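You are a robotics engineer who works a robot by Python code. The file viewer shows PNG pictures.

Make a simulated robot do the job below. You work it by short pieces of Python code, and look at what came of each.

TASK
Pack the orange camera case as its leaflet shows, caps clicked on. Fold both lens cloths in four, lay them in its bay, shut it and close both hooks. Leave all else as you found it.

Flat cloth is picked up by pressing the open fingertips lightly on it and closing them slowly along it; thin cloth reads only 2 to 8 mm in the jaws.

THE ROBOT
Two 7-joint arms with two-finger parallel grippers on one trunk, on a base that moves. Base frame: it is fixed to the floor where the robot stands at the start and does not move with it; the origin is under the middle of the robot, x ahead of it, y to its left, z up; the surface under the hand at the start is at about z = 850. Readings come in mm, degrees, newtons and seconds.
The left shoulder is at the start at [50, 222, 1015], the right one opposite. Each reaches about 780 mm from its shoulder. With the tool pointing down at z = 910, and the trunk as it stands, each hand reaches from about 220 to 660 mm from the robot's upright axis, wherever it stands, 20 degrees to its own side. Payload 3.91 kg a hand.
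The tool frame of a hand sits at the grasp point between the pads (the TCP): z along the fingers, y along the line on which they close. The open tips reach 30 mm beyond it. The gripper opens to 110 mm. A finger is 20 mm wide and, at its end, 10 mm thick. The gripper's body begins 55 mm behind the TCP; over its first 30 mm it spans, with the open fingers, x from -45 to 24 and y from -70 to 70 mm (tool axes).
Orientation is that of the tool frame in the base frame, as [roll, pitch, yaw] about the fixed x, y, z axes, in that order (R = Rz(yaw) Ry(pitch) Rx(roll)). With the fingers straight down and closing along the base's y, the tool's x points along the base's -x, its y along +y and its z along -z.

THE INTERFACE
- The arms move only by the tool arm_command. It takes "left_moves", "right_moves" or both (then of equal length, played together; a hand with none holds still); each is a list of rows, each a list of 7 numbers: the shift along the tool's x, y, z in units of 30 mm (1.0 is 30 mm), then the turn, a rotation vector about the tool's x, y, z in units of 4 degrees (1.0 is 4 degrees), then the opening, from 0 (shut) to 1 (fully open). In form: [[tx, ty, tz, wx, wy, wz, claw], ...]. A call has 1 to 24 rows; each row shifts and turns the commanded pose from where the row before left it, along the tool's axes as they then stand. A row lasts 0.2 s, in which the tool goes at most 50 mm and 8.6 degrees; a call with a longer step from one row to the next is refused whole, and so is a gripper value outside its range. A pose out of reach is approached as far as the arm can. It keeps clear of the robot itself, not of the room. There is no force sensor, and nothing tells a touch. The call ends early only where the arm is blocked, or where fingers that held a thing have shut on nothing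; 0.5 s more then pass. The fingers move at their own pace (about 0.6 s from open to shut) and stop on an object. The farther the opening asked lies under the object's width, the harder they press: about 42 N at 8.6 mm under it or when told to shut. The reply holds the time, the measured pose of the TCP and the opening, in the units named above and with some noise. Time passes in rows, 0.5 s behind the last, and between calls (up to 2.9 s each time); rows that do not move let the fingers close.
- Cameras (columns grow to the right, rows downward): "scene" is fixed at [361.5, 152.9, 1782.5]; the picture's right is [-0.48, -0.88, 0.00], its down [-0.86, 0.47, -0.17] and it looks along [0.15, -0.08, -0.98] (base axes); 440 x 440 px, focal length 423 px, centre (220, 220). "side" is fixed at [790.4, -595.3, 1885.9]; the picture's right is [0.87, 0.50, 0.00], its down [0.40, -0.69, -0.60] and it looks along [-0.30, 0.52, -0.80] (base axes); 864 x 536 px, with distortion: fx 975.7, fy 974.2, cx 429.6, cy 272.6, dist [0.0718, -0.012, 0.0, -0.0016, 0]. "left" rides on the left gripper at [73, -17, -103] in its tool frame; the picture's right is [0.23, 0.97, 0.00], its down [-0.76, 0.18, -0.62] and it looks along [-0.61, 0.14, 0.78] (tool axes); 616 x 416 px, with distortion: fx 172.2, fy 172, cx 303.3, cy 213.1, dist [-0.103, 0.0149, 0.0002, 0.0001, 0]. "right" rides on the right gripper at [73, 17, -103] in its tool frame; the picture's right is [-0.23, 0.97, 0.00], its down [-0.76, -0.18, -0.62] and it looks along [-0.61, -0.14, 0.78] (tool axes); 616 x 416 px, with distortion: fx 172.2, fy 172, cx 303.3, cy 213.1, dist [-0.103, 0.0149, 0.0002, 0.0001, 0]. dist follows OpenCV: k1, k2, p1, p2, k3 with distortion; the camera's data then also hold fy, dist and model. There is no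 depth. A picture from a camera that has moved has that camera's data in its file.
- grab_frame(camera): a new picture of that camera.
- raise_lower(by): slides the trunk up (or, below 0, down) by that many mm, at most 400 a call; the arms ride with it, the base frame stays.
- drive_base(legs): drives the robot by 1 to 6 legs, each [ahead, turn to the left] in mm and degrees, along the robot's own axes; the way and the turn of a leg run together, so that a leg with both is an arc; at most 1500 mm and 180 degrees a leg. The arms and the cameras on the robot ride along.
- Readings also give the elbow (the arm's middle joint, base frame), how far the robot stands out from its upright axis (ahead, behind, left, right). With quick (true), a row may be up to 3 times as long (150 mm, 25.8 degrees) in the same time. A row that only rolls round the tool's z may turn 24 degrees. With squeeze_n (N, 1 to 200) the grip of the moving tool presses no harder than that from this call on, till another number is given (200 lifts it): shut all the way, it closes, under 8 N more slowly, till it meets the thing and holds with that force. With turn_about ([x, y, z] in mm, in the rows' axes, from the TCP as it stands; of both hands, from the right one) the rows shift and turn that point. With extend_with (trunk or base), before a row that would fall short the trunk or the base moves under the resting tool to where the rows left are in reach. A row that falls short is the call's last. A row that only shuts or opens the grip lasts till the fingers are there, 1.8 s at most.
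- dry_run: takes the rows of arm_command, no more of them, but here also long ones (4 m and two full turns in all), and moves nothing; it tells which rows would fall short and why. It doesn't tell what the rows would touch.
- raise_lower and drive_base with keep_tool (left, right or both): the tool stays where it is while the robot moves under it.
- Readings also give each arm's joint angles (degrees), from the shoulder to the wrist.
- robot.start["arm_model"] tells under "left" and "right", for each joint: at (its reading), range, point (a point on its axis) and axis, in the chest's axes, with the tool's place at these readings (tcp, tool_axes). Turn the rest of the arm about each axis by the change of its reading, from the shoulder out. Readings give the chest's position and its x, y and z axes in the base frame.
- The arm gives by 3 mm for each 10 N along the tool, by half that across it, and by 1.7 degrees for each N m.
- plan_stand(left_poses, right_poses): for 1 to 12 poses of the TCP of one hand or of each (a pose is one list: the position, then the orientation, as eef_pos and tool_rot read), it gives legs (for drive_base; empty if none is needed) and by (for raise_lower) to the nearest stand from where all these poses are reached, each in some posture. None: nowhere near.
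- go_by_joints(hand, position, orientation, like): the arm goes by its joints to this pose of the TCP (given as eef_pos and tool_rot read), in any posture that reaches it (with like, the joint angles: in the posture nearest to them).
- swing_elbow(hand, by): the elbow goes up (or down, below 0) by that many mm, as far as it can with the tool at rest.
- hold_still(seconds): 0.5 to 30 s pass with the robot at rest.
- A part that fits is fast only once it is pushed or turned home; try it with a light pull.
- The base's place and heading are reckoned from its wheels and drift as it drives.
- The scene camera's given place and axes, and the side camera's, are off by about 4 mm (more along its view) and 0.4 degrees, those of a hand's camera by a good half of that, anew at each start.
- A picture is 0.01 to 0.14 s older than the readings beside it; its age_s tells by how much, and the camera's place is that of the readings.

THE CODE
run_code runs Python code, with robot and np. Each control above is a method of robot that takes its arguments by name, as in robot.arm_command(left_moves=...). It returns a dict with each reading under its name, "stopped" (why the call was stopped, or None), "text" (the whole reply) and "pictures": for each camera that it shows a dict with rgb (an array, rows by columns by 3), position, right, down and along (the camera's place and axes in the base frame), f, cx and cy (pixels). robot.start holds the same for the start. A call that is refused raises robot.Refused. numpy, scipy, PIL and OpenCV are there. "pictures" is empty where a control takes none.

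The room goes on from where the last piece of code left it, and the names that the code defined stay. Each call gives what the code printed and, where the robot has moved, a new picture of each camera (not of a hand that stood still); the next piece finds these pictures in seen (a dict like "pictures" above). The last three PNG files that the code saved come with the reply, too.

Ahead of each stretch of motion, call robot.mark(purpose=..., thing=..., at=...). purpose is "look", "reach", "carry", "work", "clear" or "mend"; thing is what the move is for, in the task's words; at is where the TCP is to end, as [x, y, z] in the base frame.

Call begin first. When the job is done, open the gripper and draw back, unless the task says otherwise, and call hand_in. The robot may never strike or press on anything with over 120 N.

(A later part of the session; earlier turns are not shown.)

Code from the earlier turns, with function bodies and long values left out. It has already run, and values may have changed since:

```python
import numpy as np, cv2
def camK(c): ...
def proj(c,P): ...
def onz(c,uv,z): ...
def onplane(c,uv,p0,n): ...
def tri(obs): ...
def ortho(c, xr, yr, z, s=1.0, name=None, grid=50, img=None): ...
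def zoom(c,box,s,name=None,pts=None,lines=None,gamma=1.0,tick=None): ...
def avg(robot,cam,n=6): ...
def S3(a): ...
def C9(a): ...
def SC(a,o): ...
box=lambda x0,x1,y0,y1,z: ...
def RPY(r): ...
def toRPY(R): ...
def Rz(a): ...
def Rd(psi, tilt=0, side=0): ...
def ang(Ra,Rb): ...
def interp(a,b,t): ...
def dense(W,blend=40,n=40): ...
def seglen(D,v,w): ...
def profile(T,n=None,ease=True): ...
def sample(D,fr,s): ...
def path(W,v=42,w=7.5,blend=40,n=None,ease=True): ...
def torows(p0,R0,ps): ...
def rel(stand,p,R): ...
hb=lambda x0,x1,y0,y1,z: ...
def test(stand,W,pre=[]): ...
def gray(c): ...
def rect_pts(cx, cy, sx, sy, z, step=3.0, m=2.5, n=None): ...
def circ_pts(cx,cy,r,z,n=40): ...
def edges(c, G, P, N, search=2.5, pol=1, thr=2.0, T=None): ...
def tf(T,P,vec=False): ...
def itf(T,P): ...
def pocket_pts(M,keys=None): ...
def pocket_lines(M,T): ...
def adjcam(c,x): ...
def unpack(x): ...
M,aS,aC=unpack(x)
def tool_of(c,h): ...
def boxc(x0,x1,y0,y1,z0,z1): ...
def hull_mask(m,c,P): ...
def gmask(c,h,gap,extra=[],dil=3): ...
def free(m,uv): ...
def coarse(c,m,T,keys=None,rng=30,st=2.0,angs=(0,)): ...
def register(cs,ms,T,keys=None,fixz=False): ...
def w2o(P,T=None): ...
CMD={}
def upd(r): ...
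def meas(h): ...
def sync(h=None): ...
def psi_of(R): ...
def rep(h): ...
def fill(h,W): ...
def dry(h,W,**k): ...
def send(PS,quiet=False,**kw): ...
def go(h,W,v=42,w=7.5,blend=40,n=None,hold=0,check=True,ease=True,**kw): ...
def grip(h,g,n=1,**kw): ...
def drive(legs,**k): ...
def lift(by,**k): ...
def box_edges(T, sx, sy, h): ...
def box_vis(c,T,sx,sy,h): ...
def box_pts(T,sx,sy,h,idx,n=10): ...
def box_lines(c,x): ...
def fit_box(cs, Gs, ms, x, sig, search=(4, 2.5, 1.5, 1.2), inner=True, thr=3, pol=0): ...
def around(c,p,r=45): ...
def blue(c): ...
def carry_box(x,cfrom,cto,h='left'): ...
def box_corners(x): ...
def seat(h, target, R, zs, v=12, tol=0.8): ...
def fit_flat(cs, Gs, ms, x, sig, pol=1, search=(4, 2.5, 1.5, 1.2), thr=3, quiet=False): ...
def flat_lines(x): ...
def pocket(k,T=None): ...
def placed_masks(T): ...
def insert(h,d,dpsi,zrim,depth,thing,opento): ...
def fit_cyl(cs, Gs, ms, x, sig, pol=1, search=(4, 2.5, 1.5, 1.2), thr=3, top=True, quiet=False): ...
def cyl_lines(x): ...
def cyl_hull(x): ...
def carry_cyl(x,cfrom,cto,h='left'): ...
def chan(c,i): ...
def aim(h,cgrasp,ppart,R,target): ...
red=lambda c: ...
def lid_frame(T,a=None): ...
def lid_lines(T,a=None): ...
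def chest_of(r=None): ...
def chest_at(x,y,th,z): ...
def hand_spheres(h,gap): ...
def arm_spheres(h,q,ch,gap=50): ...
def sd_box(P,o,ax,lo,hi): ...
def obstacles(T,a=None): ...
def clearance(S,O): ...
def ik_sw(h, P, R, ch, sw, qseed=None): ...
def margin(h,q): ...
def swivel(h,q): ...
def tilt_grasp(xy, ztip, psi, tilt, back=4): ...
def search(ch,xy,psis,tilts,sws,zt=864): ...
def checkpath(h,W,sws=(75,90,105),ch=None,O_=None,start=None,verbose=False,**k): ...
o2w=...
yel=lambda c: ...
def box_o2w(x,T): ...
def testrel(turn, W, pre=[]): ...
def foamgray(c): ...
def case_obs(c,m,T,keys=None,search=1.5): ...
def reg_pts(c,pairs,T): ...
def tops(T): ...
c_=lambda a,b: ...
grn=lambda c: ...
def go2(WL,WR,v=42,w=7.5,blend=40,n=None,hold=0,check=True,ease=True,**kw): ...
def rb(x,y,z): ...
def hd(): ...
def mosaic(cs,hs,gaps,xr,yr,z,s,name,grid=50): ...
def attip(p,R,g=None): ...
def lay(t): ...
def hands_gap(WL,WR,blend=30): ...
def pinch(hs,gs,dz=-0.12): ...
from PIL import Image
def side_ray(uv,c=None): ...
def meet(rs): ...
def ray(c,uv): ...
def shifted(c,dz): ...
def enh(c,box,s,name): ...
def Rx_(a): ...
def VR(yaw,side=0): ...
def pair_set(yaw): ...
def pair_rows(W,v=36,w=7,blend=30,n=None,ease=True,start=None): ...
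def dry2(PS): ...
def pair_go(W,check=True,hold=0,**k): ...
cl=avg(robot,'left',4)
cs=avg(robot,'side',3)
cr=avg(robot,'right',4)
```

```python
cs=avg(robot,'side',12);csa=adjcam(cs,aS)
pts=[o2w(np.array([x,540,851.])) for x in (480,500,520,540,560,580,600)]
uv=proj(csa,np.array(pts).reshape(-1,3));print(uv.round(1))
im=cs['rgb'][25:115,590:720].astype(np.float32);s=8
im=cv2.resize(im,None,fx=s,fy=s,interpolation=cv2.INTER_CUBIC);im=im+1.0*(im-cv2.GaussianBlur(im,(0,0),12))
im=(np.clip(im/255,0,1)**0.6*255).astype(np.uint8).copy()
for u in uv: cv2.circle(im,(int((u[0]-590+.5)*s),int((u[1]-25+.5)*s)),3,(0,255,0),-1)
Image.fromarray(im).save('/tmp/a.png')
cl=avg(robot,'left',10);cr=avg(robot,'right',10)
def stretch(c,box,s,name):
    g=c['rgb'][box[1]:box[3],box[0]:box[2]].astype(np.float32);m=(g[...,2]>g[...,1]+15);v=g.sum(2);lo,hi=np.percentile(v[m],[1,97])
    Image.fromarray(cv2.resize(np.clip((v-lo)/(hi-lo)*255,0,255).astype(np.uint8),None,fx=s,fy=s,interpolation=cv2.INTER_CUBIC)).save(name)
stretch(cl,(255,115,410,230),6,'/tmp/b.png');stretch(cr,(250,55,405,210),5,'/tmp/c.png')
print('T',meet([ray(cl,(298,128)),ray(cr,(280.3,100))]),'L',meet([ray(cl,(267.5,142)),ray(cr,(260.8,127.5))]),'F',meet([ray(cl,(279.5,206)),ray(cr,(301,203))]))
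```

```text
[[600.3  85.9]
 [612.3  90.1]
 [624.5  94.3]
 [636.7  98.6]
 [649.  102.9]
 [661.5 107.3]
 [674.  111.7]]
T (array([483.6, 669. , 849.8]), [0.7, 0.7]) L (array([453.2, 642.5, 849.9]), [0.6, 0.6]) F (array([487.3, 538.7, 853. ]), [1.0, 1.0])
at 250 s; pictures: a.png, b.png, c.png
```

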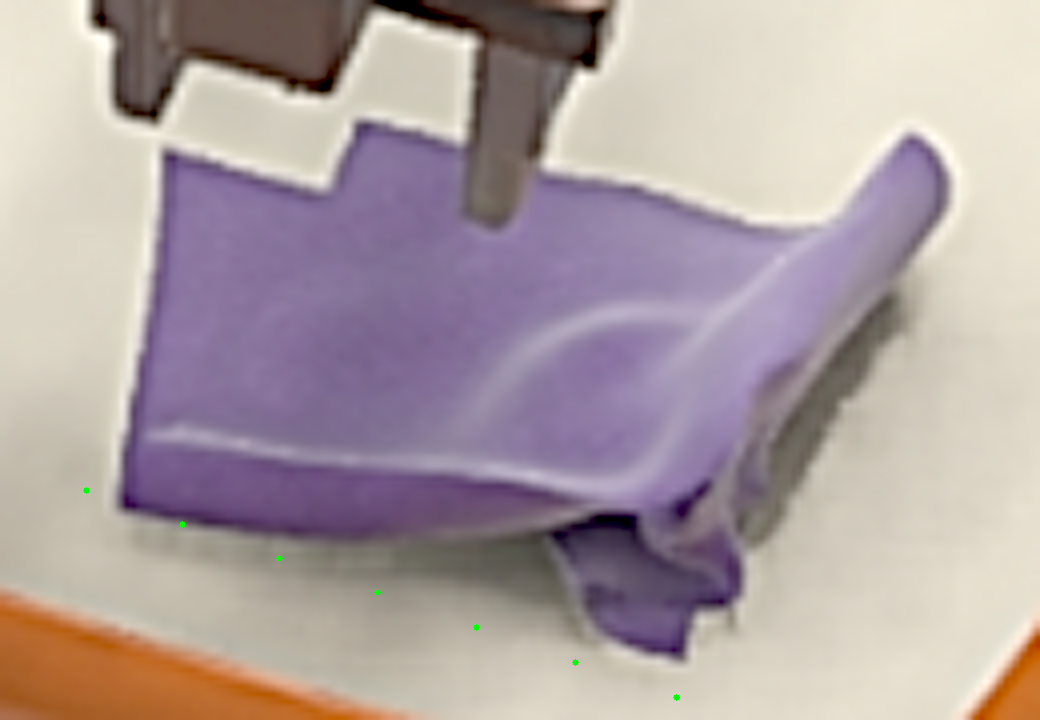

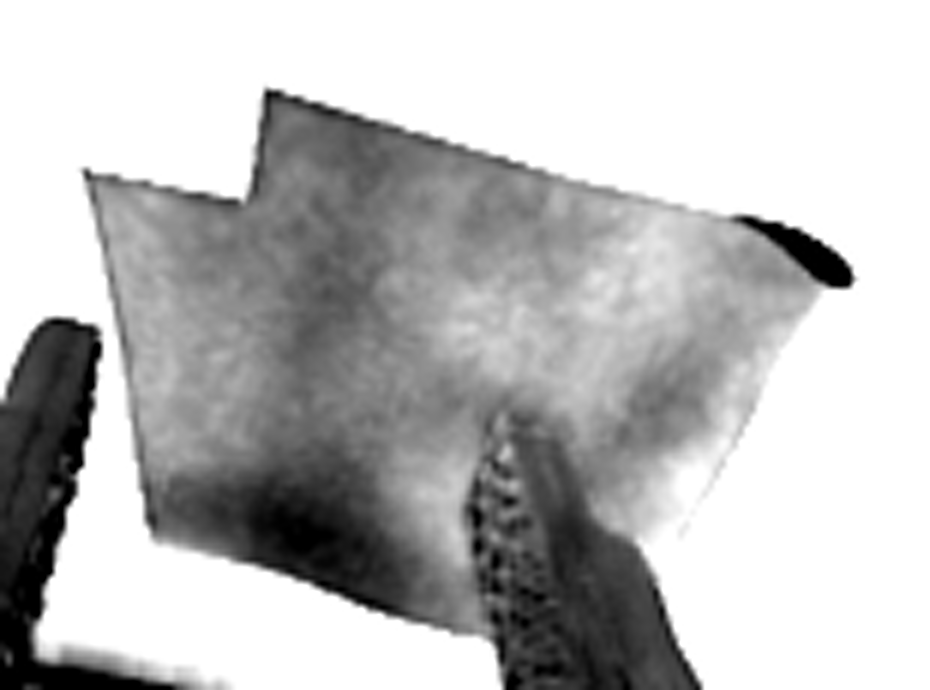

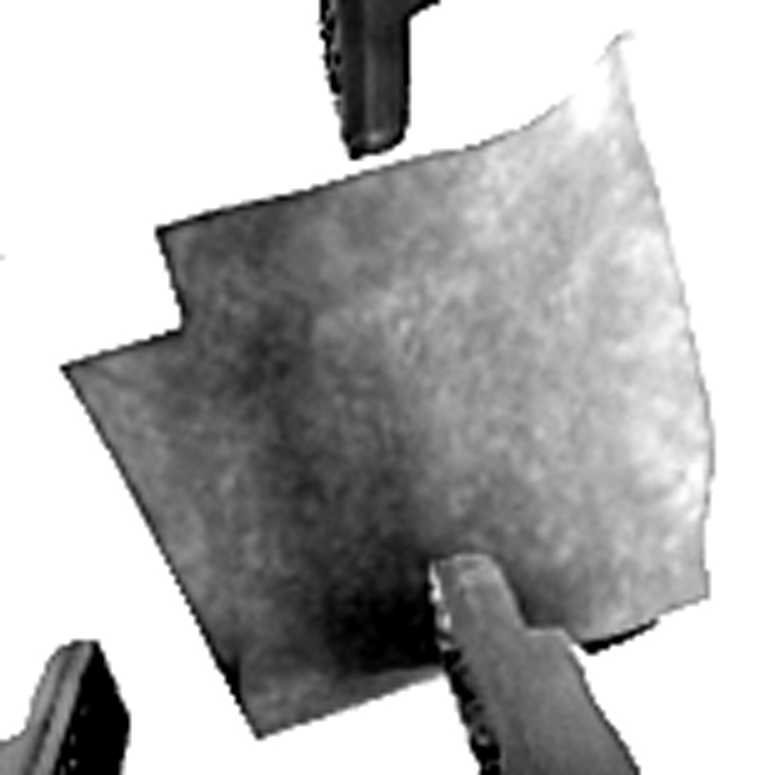

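```python
RLd=Rd(-87,12,3);RRe=Rd(-87,-27,0);print(RLd.round(2))
WL=[attip([516,654,868],RLd,36),attip([516,654,852.8],RLd,36)]
WR=[attip([506,552,895],RRe,30),attip([506,552,890],RRe,30)]
print(hands_gap(WL,WR))
robot.mark(purpose='mend',thing='purple lens cloth',at=[float(v) for v in WL[-1][0]])
r=go2(WL,WR,v=18,blend=8,hold=1)
r=go('left',[attip([501,642,852.8],RLd,36)],n=4,check=False)
WL=[attip([501,642,872],RLd,36),attip([482,630,884],RLd,38)]
r=go('left',WL,v=16,blend=8,check=False)
cl=avg(robot,'left',4);cr=avg(robot,'right',4)
mosaic([cr,cl],['right','left'],[30,38],(420,640),(510,730),851,4,'/tmp/a.png',grid=20)
mosaic([cl,cr],['left','right'],[38,30],(420,640),(510,730),851,4,'/tmp/b.png',grid=20)
```

```text
[[-0.05  1.    0.06]
 [ 0.98  0.06 -0.2 ]
 [-0.21  0.05 -0.98]]
[27. 28. 30. 32. 33. 35. 37. 38. 40. 42. 44. 45. 47. 49. 51. 52. 54. 56. 57. 59. 60. 61. 62. 63. 64. 65. 65. 65. 65. 65.]
left t 251.5 pos [514.  660.8 884. ] d [-0.11  0.66  1.9 ] dang 0.14 psi -86.3 gap 35.1 q [  92   18 -100   88   94  -68  -22] elbow [ 366.  951. 1114.] chest z 1105.5 
right t 251.5 pos [506.9 537.7 917.5] d [ 0.19 -0.7   0.77] dang 0.22 psi -86.8 gap 30.0 q [ 90  48 -93 102 -74  65 -40] elbow [ 340.  220. 1103.] chest z 1105.5 
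left t 252.7 pos [499.7 648.7 884. ] d [0.59 0.56 1.9 ] dang 0.14 psi -86.3 gap 34.8 q [  93   18 -100   91   93  -68  -18] elbow [ 368.  946. 1115.] chest z 1105.4 
left t 254.3 pos [480.3 637.2 913.6] d [0.19 1.06 0.3 ] dang 0.22 psi -86.3 gap 38.1 q [ 96  17 -98  95  94 -71 -13] elbow [ 367.  945. 1130.] chest z 1105.4
at 254 s; pictures: scene, right, left, side, a.png, b.png
```

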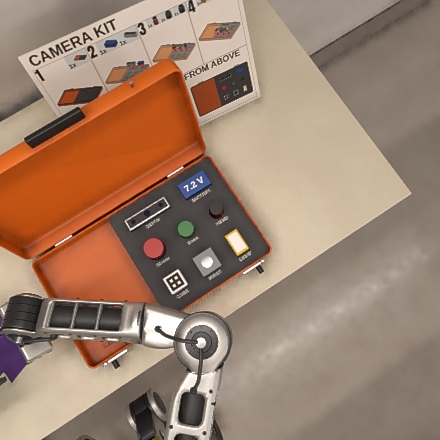

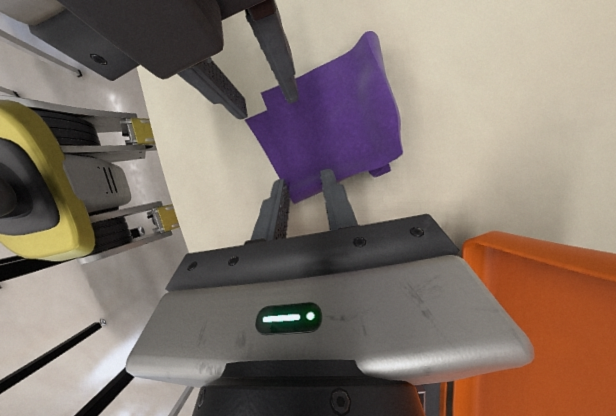

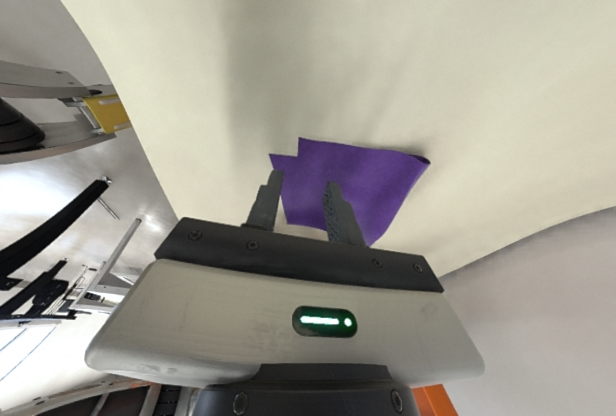

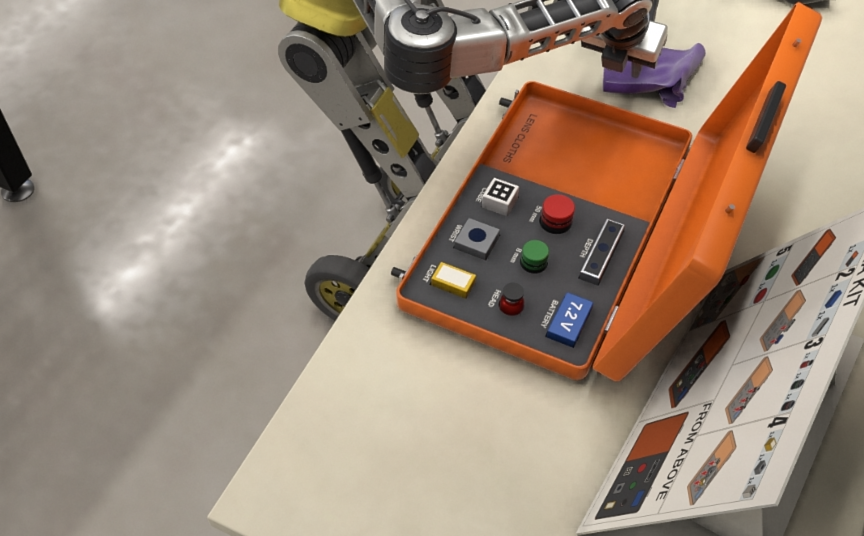

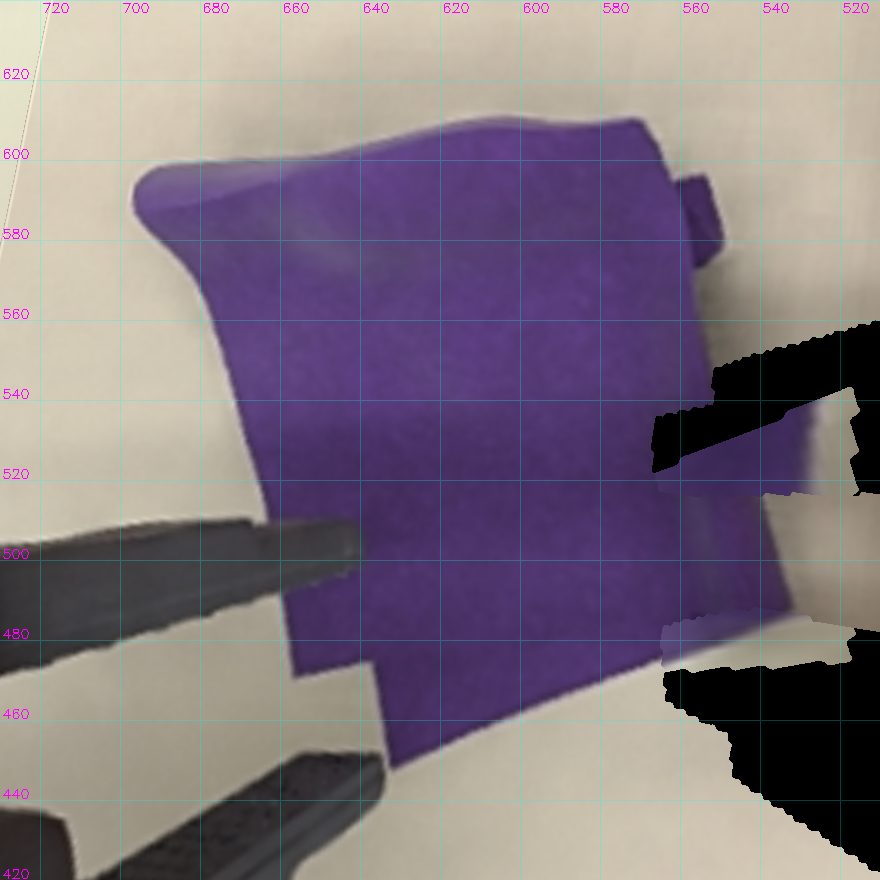

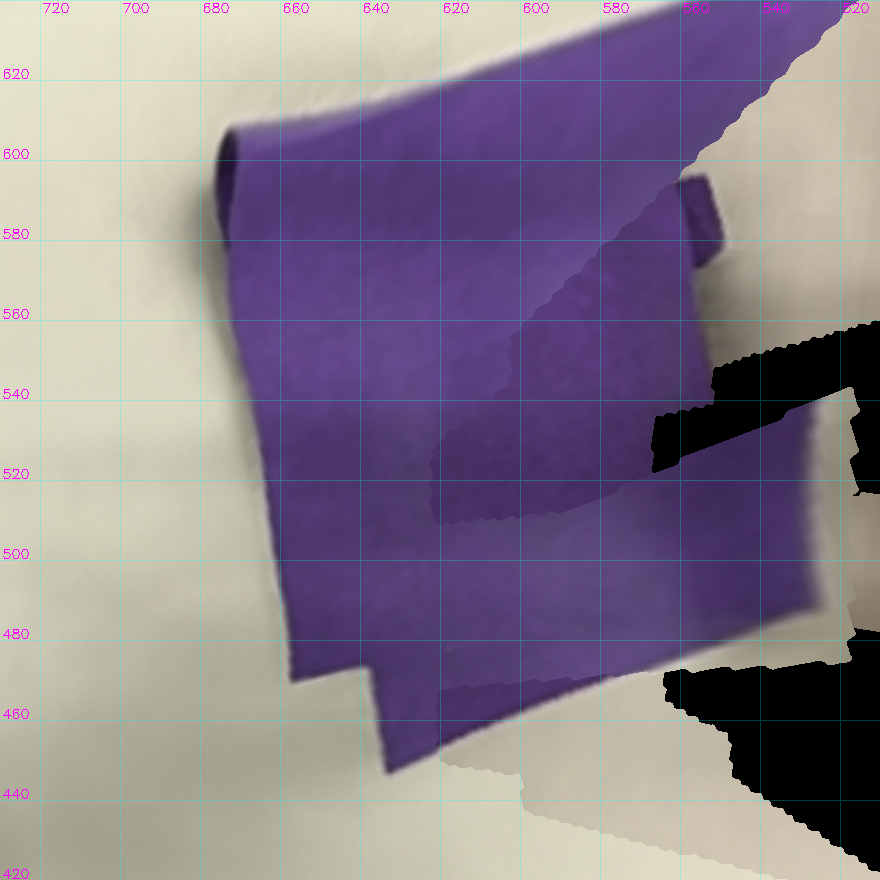

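```python
print('T',meet([ray(cl,(298.5,138)),ray(cr,(260.5,93))]),'L',meet([ray(cl,(269,154)),ray(cr,(245.5,119))]))
d_=np.array([.7071,.7071,0]);n_=np.array([.7071,-.7071,0])
RLa=Rd(-45,20,0);print(RLa.round(2))
cpt=784.5*d_-122.5*n_;tipc=cpt+9.4*n_;tipc[2]=849.7+1.3+3.4-1.8;print(tipc)
WL=[attip(tipc+[0,0,14],RLa,25),attip(tipc,RLa,25)]
print(hands_gap(WL,[(CMD['right'][0]+[0,0,.01],CMD['right'][1],30)]))
robot.mark(purpose='mend',thing='purple lens cloth',at=[float(v) for v in WL[-1][0]])
r=go('left',WL[:1],v=16,w=8)
cl=avg(robot,'left',4);cr=avg(robot,'right',4)
P=np.array([cpt+s_*d_+[0,0,851] for s_ in (-22.5,-12.5,12.5,22.5)])
zoom(cl,(230,110,380,230),6,'/tmp/a.png',pts=P,gamma=0.7)
```

```text
T (array([470.4, 656. , 850.4]), [0.3, 0.3]) L (array([448. , 632.6, 850.1]), [0.9, 0.9])
[[-0.66  0.71  0.24]
 [ 0.66  0.71 -0.24]
 [-0.34  0.   -0.94]]
[474.75 634.69 852.6 ]
[48. 49. 50. 51. 51. 52. 53. 54. 55. 56. 57. 58. 59. 59. 60. 61. 62. 63. 63. 63. 64. 64. 63. 63. 63. 63. 63. 63. 64. 65.]
left t 256.0 pos [466.9 643.1 894.7] d [-0.59  1.15 -0.09] dang 0.22 psi -45.0 gap 25.9 q [  95   22 -102  108   78  -64   41] elbow [ 360.  966. 1126.] chest z 1104.5
at 256 s; pictures: scene, left, side, a.png
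```

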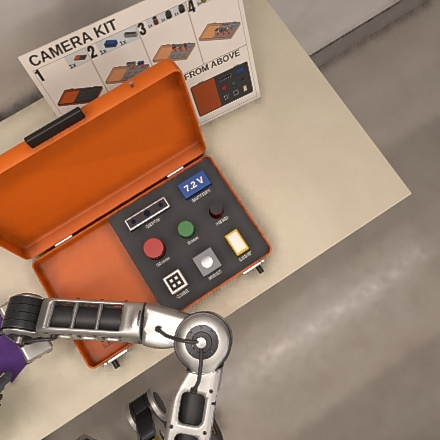

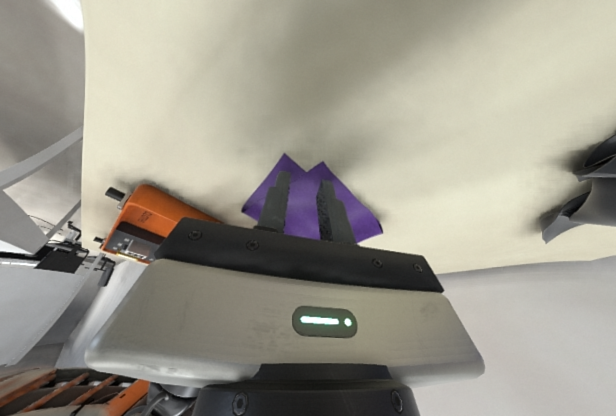

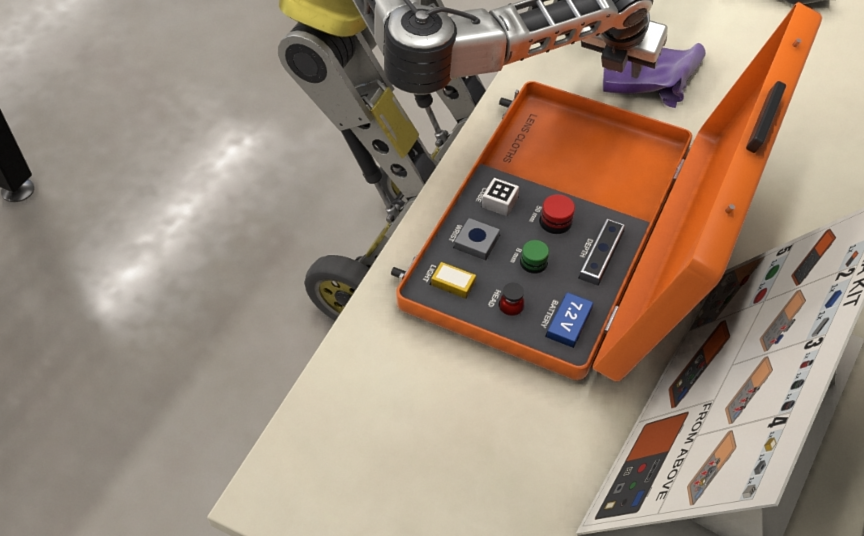

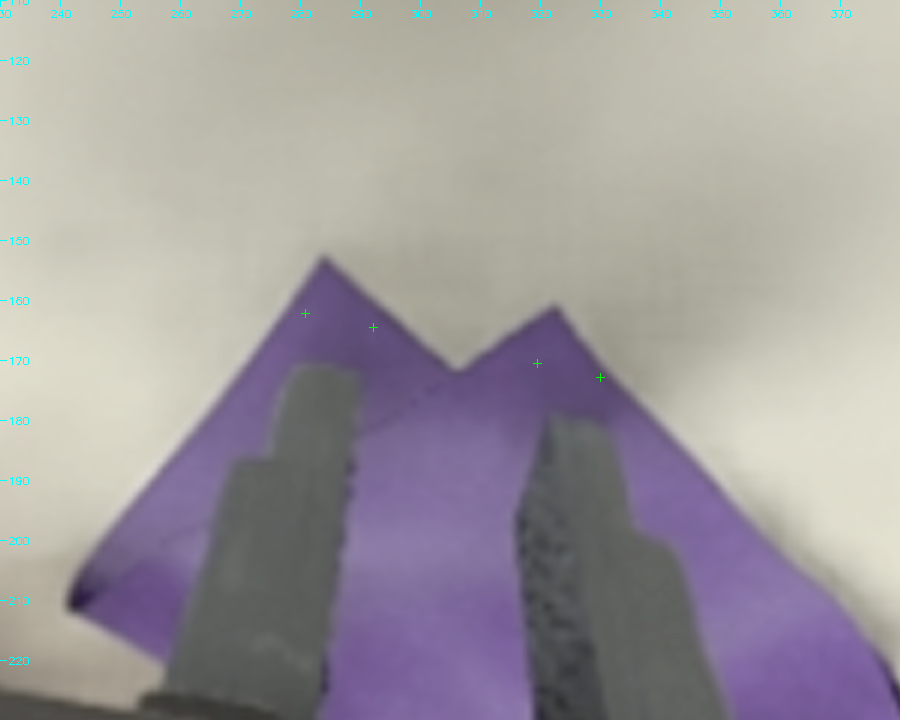

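```python
robot.mark(purpose='mend',thing='purple lens cloth',at=[float(v) for v in attip(tipc,RLa)[0]])
r=go('left',[attip(tipc,RLa,25)],v=8,check=False)
r=pinch(['left'],[15,5],dz=0)
r=go('left',[attip(tipc+[0,0,8],RLa,5),attip(tipc+[0,-2,22],Rd(-62,14,0),16)],v=10,blend=5,check=False)
cl=avg(robot,'left',4);cr=avg(robot,'right',4)
zoom(cl,(230,110,380,230),6,'/tmp/a.png',gamma=0.7)
zoom(cr,(220,70,370,220),5,'/tmp/b.png',gamma=0.7)
```

```text
left t 257.4 pos [467.4 641.9 883. ] d [-0.09 -0.05  2.21] dang 0.38 psi -45.1 gap 24.8 q [  94   21 -102  107   76  -63   41] elbow [ 361.  965. 1119.] chest z 1104.5 
left t 258.7 pos [467.5 642.3 883.1] d [0.01 0.35 2.31] dang 0.42 psi -45.1 gap 4.1 q [  94   21 -102  107   76  -63   41] elbow [ 361.  965. 1118.] chest z 1104.5 
left t 260.3 pos [471.1 639.4 904.4] d [-0.24  0.3   0.69] dang 0.25 psi -61.8 gap 17.0 q [  96   19 -100  100   91  -68   16] elbow [ 364.  953. 1132.] chest z 1104.5
at 260 s; pictures: scene, left, side, a.png, b.png
```

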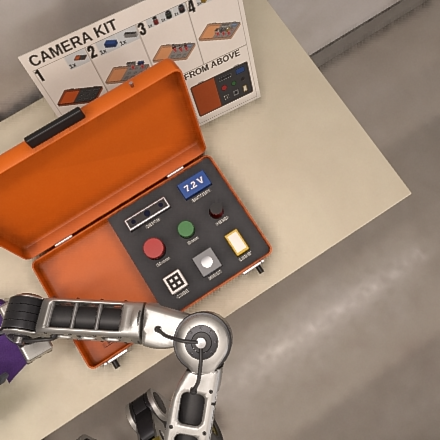

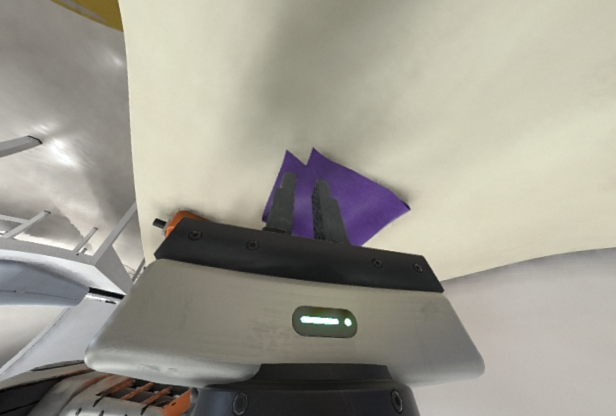

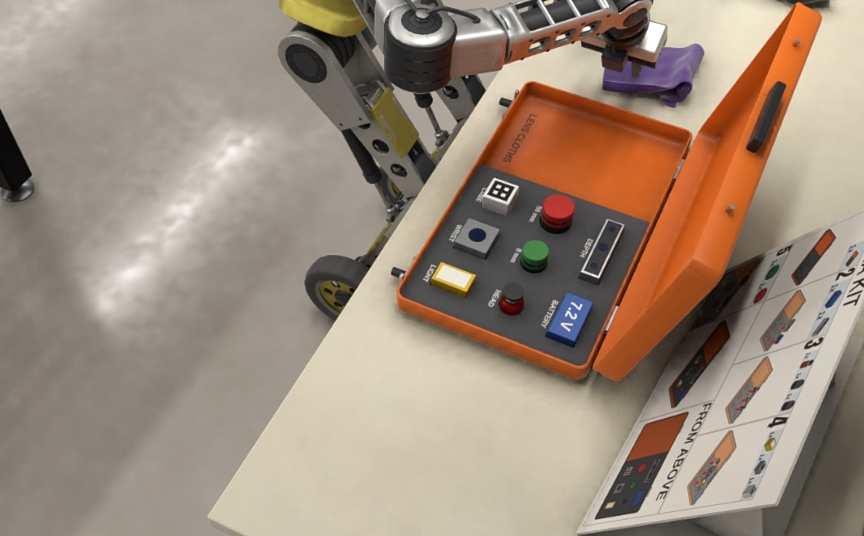

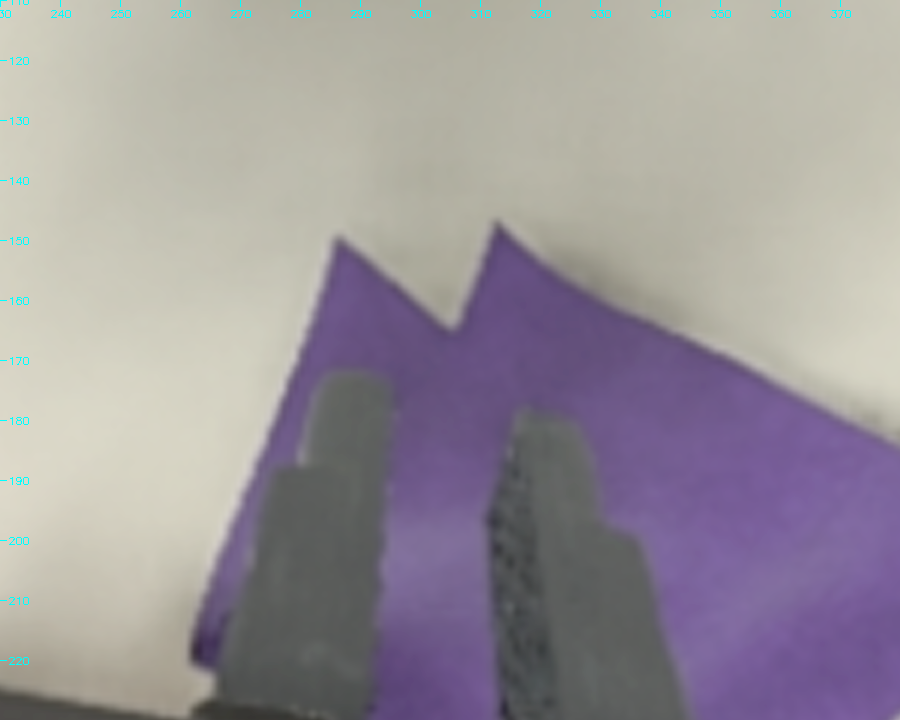

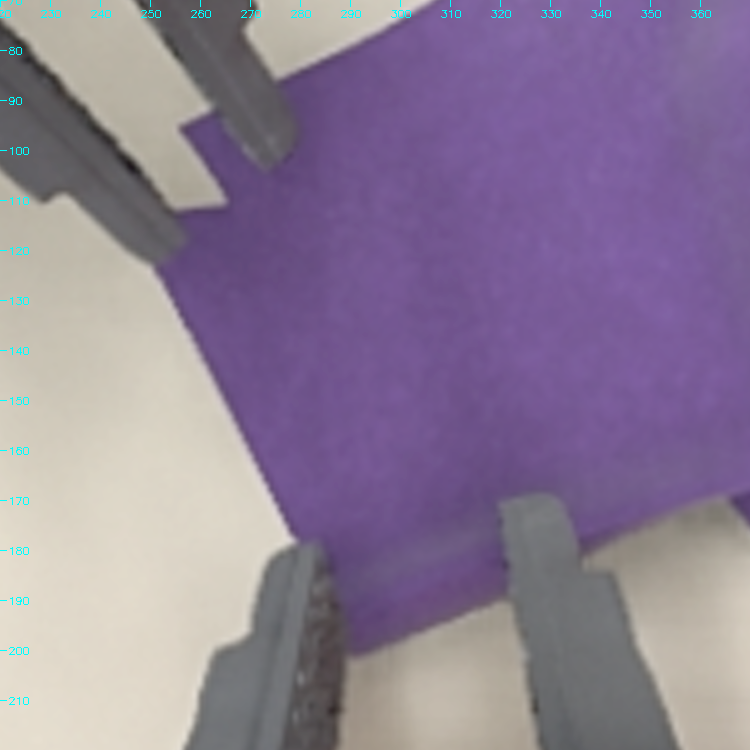

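```python
print('T',meet([ray(cl,(312.7,146.3)),ray(cr,(255.5,95.5))]),'notch',meet([ray(cl,(305.5,165)),ray(cr,(265.5,110.7))]),'L',onz(cl,(286,149),850.5).round(1))
print('edge',[onz(cr,u,851).round(1).tolist() for u in ((251,123),(265,150),(278.5,178),(290.5,201.5),(321,190))])
print('F',meet([ray(cl,(262,219.5)),ray(cr,(290.5,201.5))]))
mosaic([cl,cr],['left','right'],[17,30],(430,550),(520,680),851,6,'/tmp/a.png',grid=10)
mosaic([cr,cl],['right','left'],[30,17],(430,550),(520,680),851,6,'/tmp/b.png',grid=10)
```

```text
T (array([464. , 655.4, 849.1]), [0.2, 0.2]) notch (array([472.5, 636.6, 849.7]), [0.4, 0.4]) L [447.8 638.  850.5]
edge [[454.7, 626.9, 851.0], [465.4, 595.3, 851.0], [475.3, 562.7, 851.0], [484.5, 534.6, 851.0], [520.4, 542.7, 851.0]]
F (array([485.2, 534.9, 855.8]), [0.4, 0.4])
at 260 s; pictures: a.png, b.png
```

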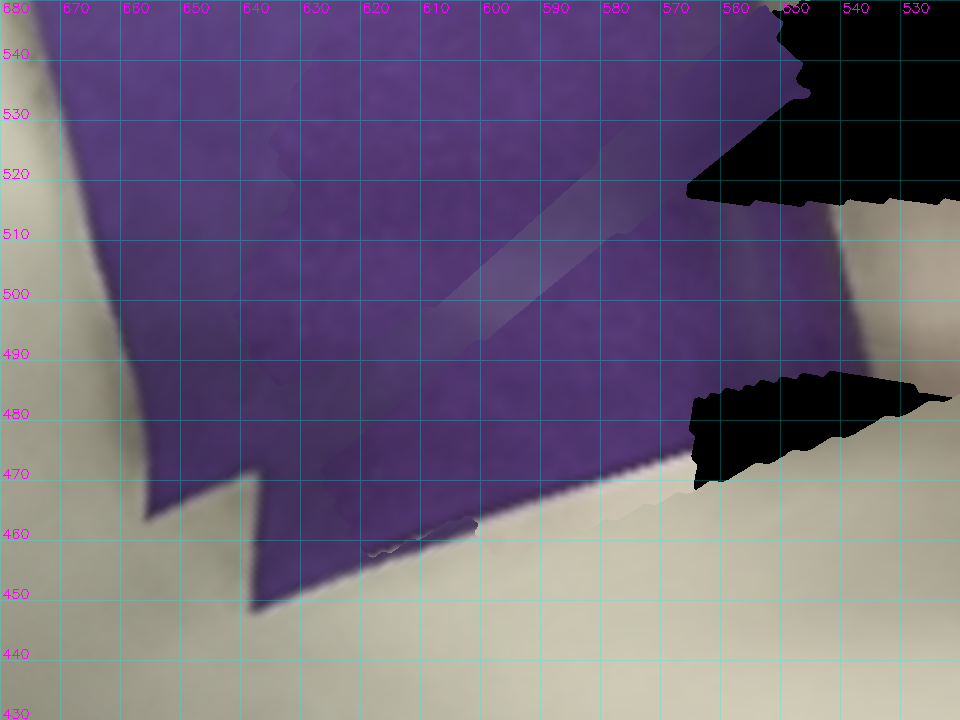

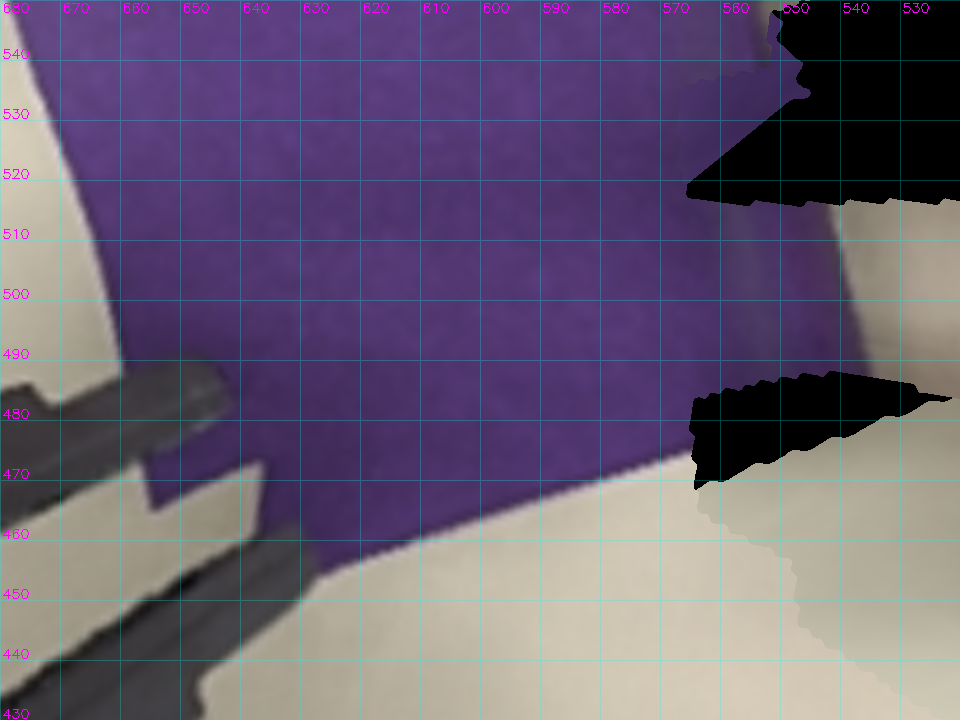

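```python
e1=np.array([np.cos(np.radians(14)),np.sin(np.radians(14)),0]);e2=np.array([-e1[1],e1[0],0])
RLe=Rd(-76,16,1);RRe=Rd(-76,-31,0)
tLe=np.array([480.5,629.3,851.6])-9.6*e2;tRe=np.array([504.6,549.1,853.6])+8.6*e2
WL=[attip(tLe+[0,0,16],RLe,36),attip(tLe,RLe,36)];WR=[attip(tRe+[0,0,22],RRe,30),attip(tRe,RRe,30)]
g_=hands_gap(WL,WR);print(g_);assert g_.min()>15
robot.mark(purpose='reach',thing='purple lens cloth',at=[float(v) for v in WL[-1][0]])
r=go2(WL,WR,v=11,w=6,blend=6)
robot.mark(purpose='work',thing='purple lens cloth',at=[float(v) for v in WL[-1][0]])
r=send({'left':[(CMD['left'][0],RLe,g) for g in (24,12,0)],'right':[(CMD['right'][0],RRe,g) for g in (20,10,0)]})
cl=avg(robot,'left',3);cr=avg(robot,'right',3)
zoom(cl,(230,110,380,230),6,'/tmp/a.png',gamma=0.7)
zoom(cr,(220,70,370,220),5,'/tmp/b.png',gamma=0.7)
```

```text
[58. 58. 57. 57. 56. 56. 55. 55. 54. 54. 53. 53. 52. 52. 51. 51. 50. 49. 49. 48. 47. 47. 46. 45. 44. 43. 43. 43. 43. 43.]
left t 261.8 pos [480.3 628.5 883.4] d [-0.01  0.62  2.97] dang 0.22 psi -75.6 gap 35.9 q [ 92  18 -99  96  90 -65  -2] elbow [ 368.  947. 1110.] chest z 1104.8 
right t 261.8 pos [506.1 543.  882.7] d [-0.16  0.55  3.38] dang 0.28 psi -76.0 gap 30.2 q [ 83  46 -92  96 -70  65 -57] elbow [ 345.  228. 1079.] chest z 1104.8 
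left t 272.9 pos [480.8 628.1 883.5] d [0.49 0.22 3.07] dang 0.42 psi -76.0 gap 1.9 q [ 92  18 -99  96  90 -65  -2] elbow [ 367.  947. 1110.] chest z 1104.5 
right t 272.9 pos [506.3 543.4 882.7] d [0.04 0.95 3.38] dang 0.59 psi -76.0 gap 1.9 q [ 83  46 -92  96 -69  65 -58] elbow [ 345.  228. 1078.] chest z 1104.5
at 273 s; pictures: scene, right, left, side, a.png, b.png
```

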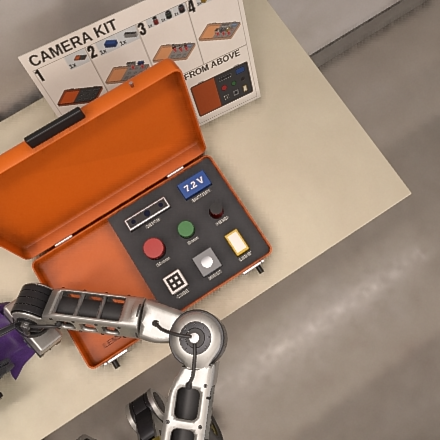

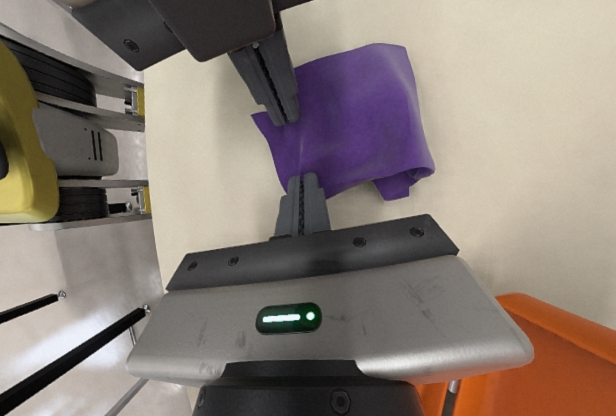

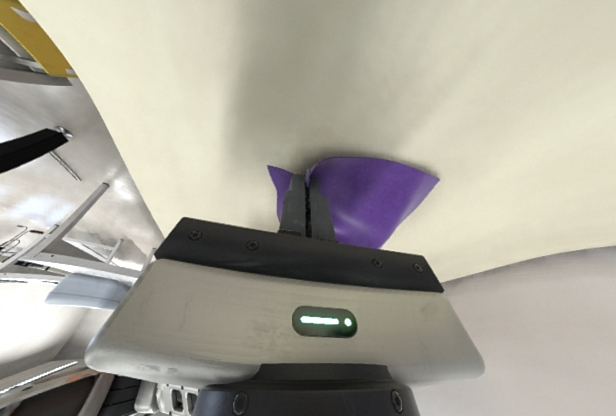

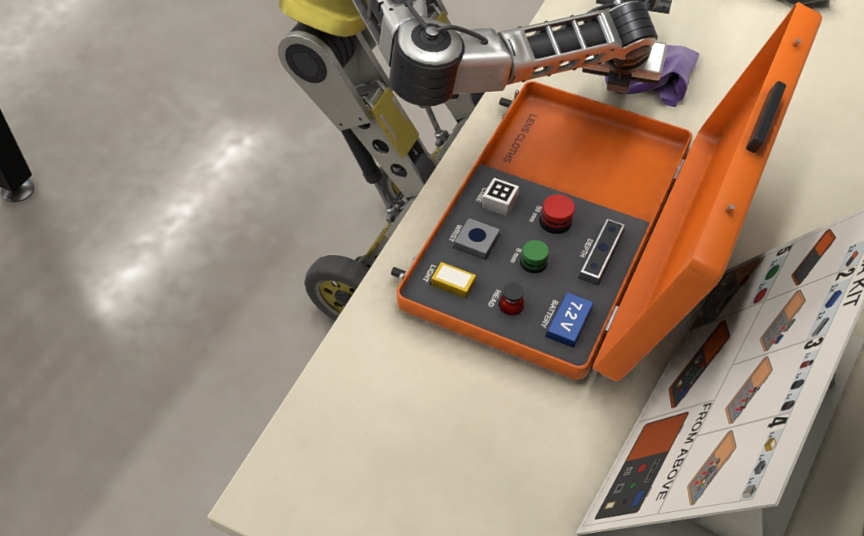

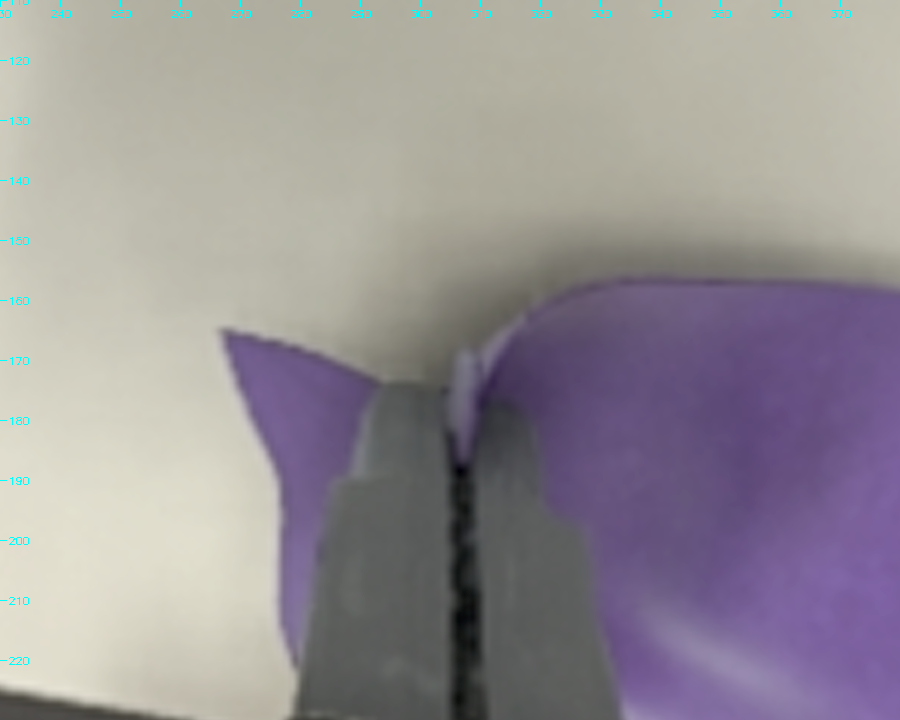

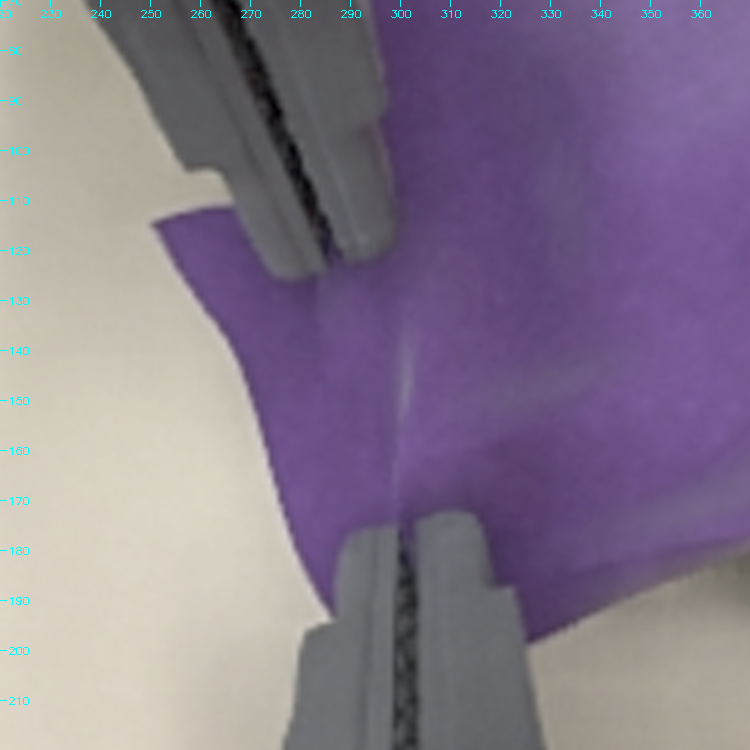

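```python
print('L',meet([ray(cl,(266.5,164.5)),ray(cr,(250,115))]))
c0=pair_set(104);print(c0)
robot.mark(purpose='work',thing='purple lens cloth',at=[float(v) for v in CMD['left'][0]+[0,0,30]])
r=pair_go([(c0+[0,0,30],None,0)],v=10,check=False)
cl=avg(robot,'left',3);cr=avg(robot,'right',3);cs=avg(robot,'side',3)
zoom(cl,(230,110,380,230),6,'/tmp/a.png',gamma=0.7)
zoom(cr,(220,70,370,220),5,'/tmp/b.png',gamma=0.7)
zoom(cs,(560,30,720,130),6,'/tmp/c.png',gamma=0.7)
```

```text
L (array([447.7, 623.1, 849.2]), [0.3, 0.3])
[492.67 588.71 852.6 ]
left t 274.2 pos [480.2 628.3 910.6] d [-0.11  0.42  0.17] dang 0.27 psi -75.9 gap 1.9 q [ 94  18 -98  96  93 -67  -2] elbow [ 367.  948. 1127.] chest z 1108.7 
right t 274.2 pos [506.4 543.1 910. ] d [0.14 0.65 0.68] dang 0.28 psi -75.9 gap 1.9 q [ 85  46 -90  96 -68  67 -56] elbow [ 345.  227. 1091.] chest z 1108.7
at 274 s; pictures: scene, right, left, side, a.png, b.png, c.png
```

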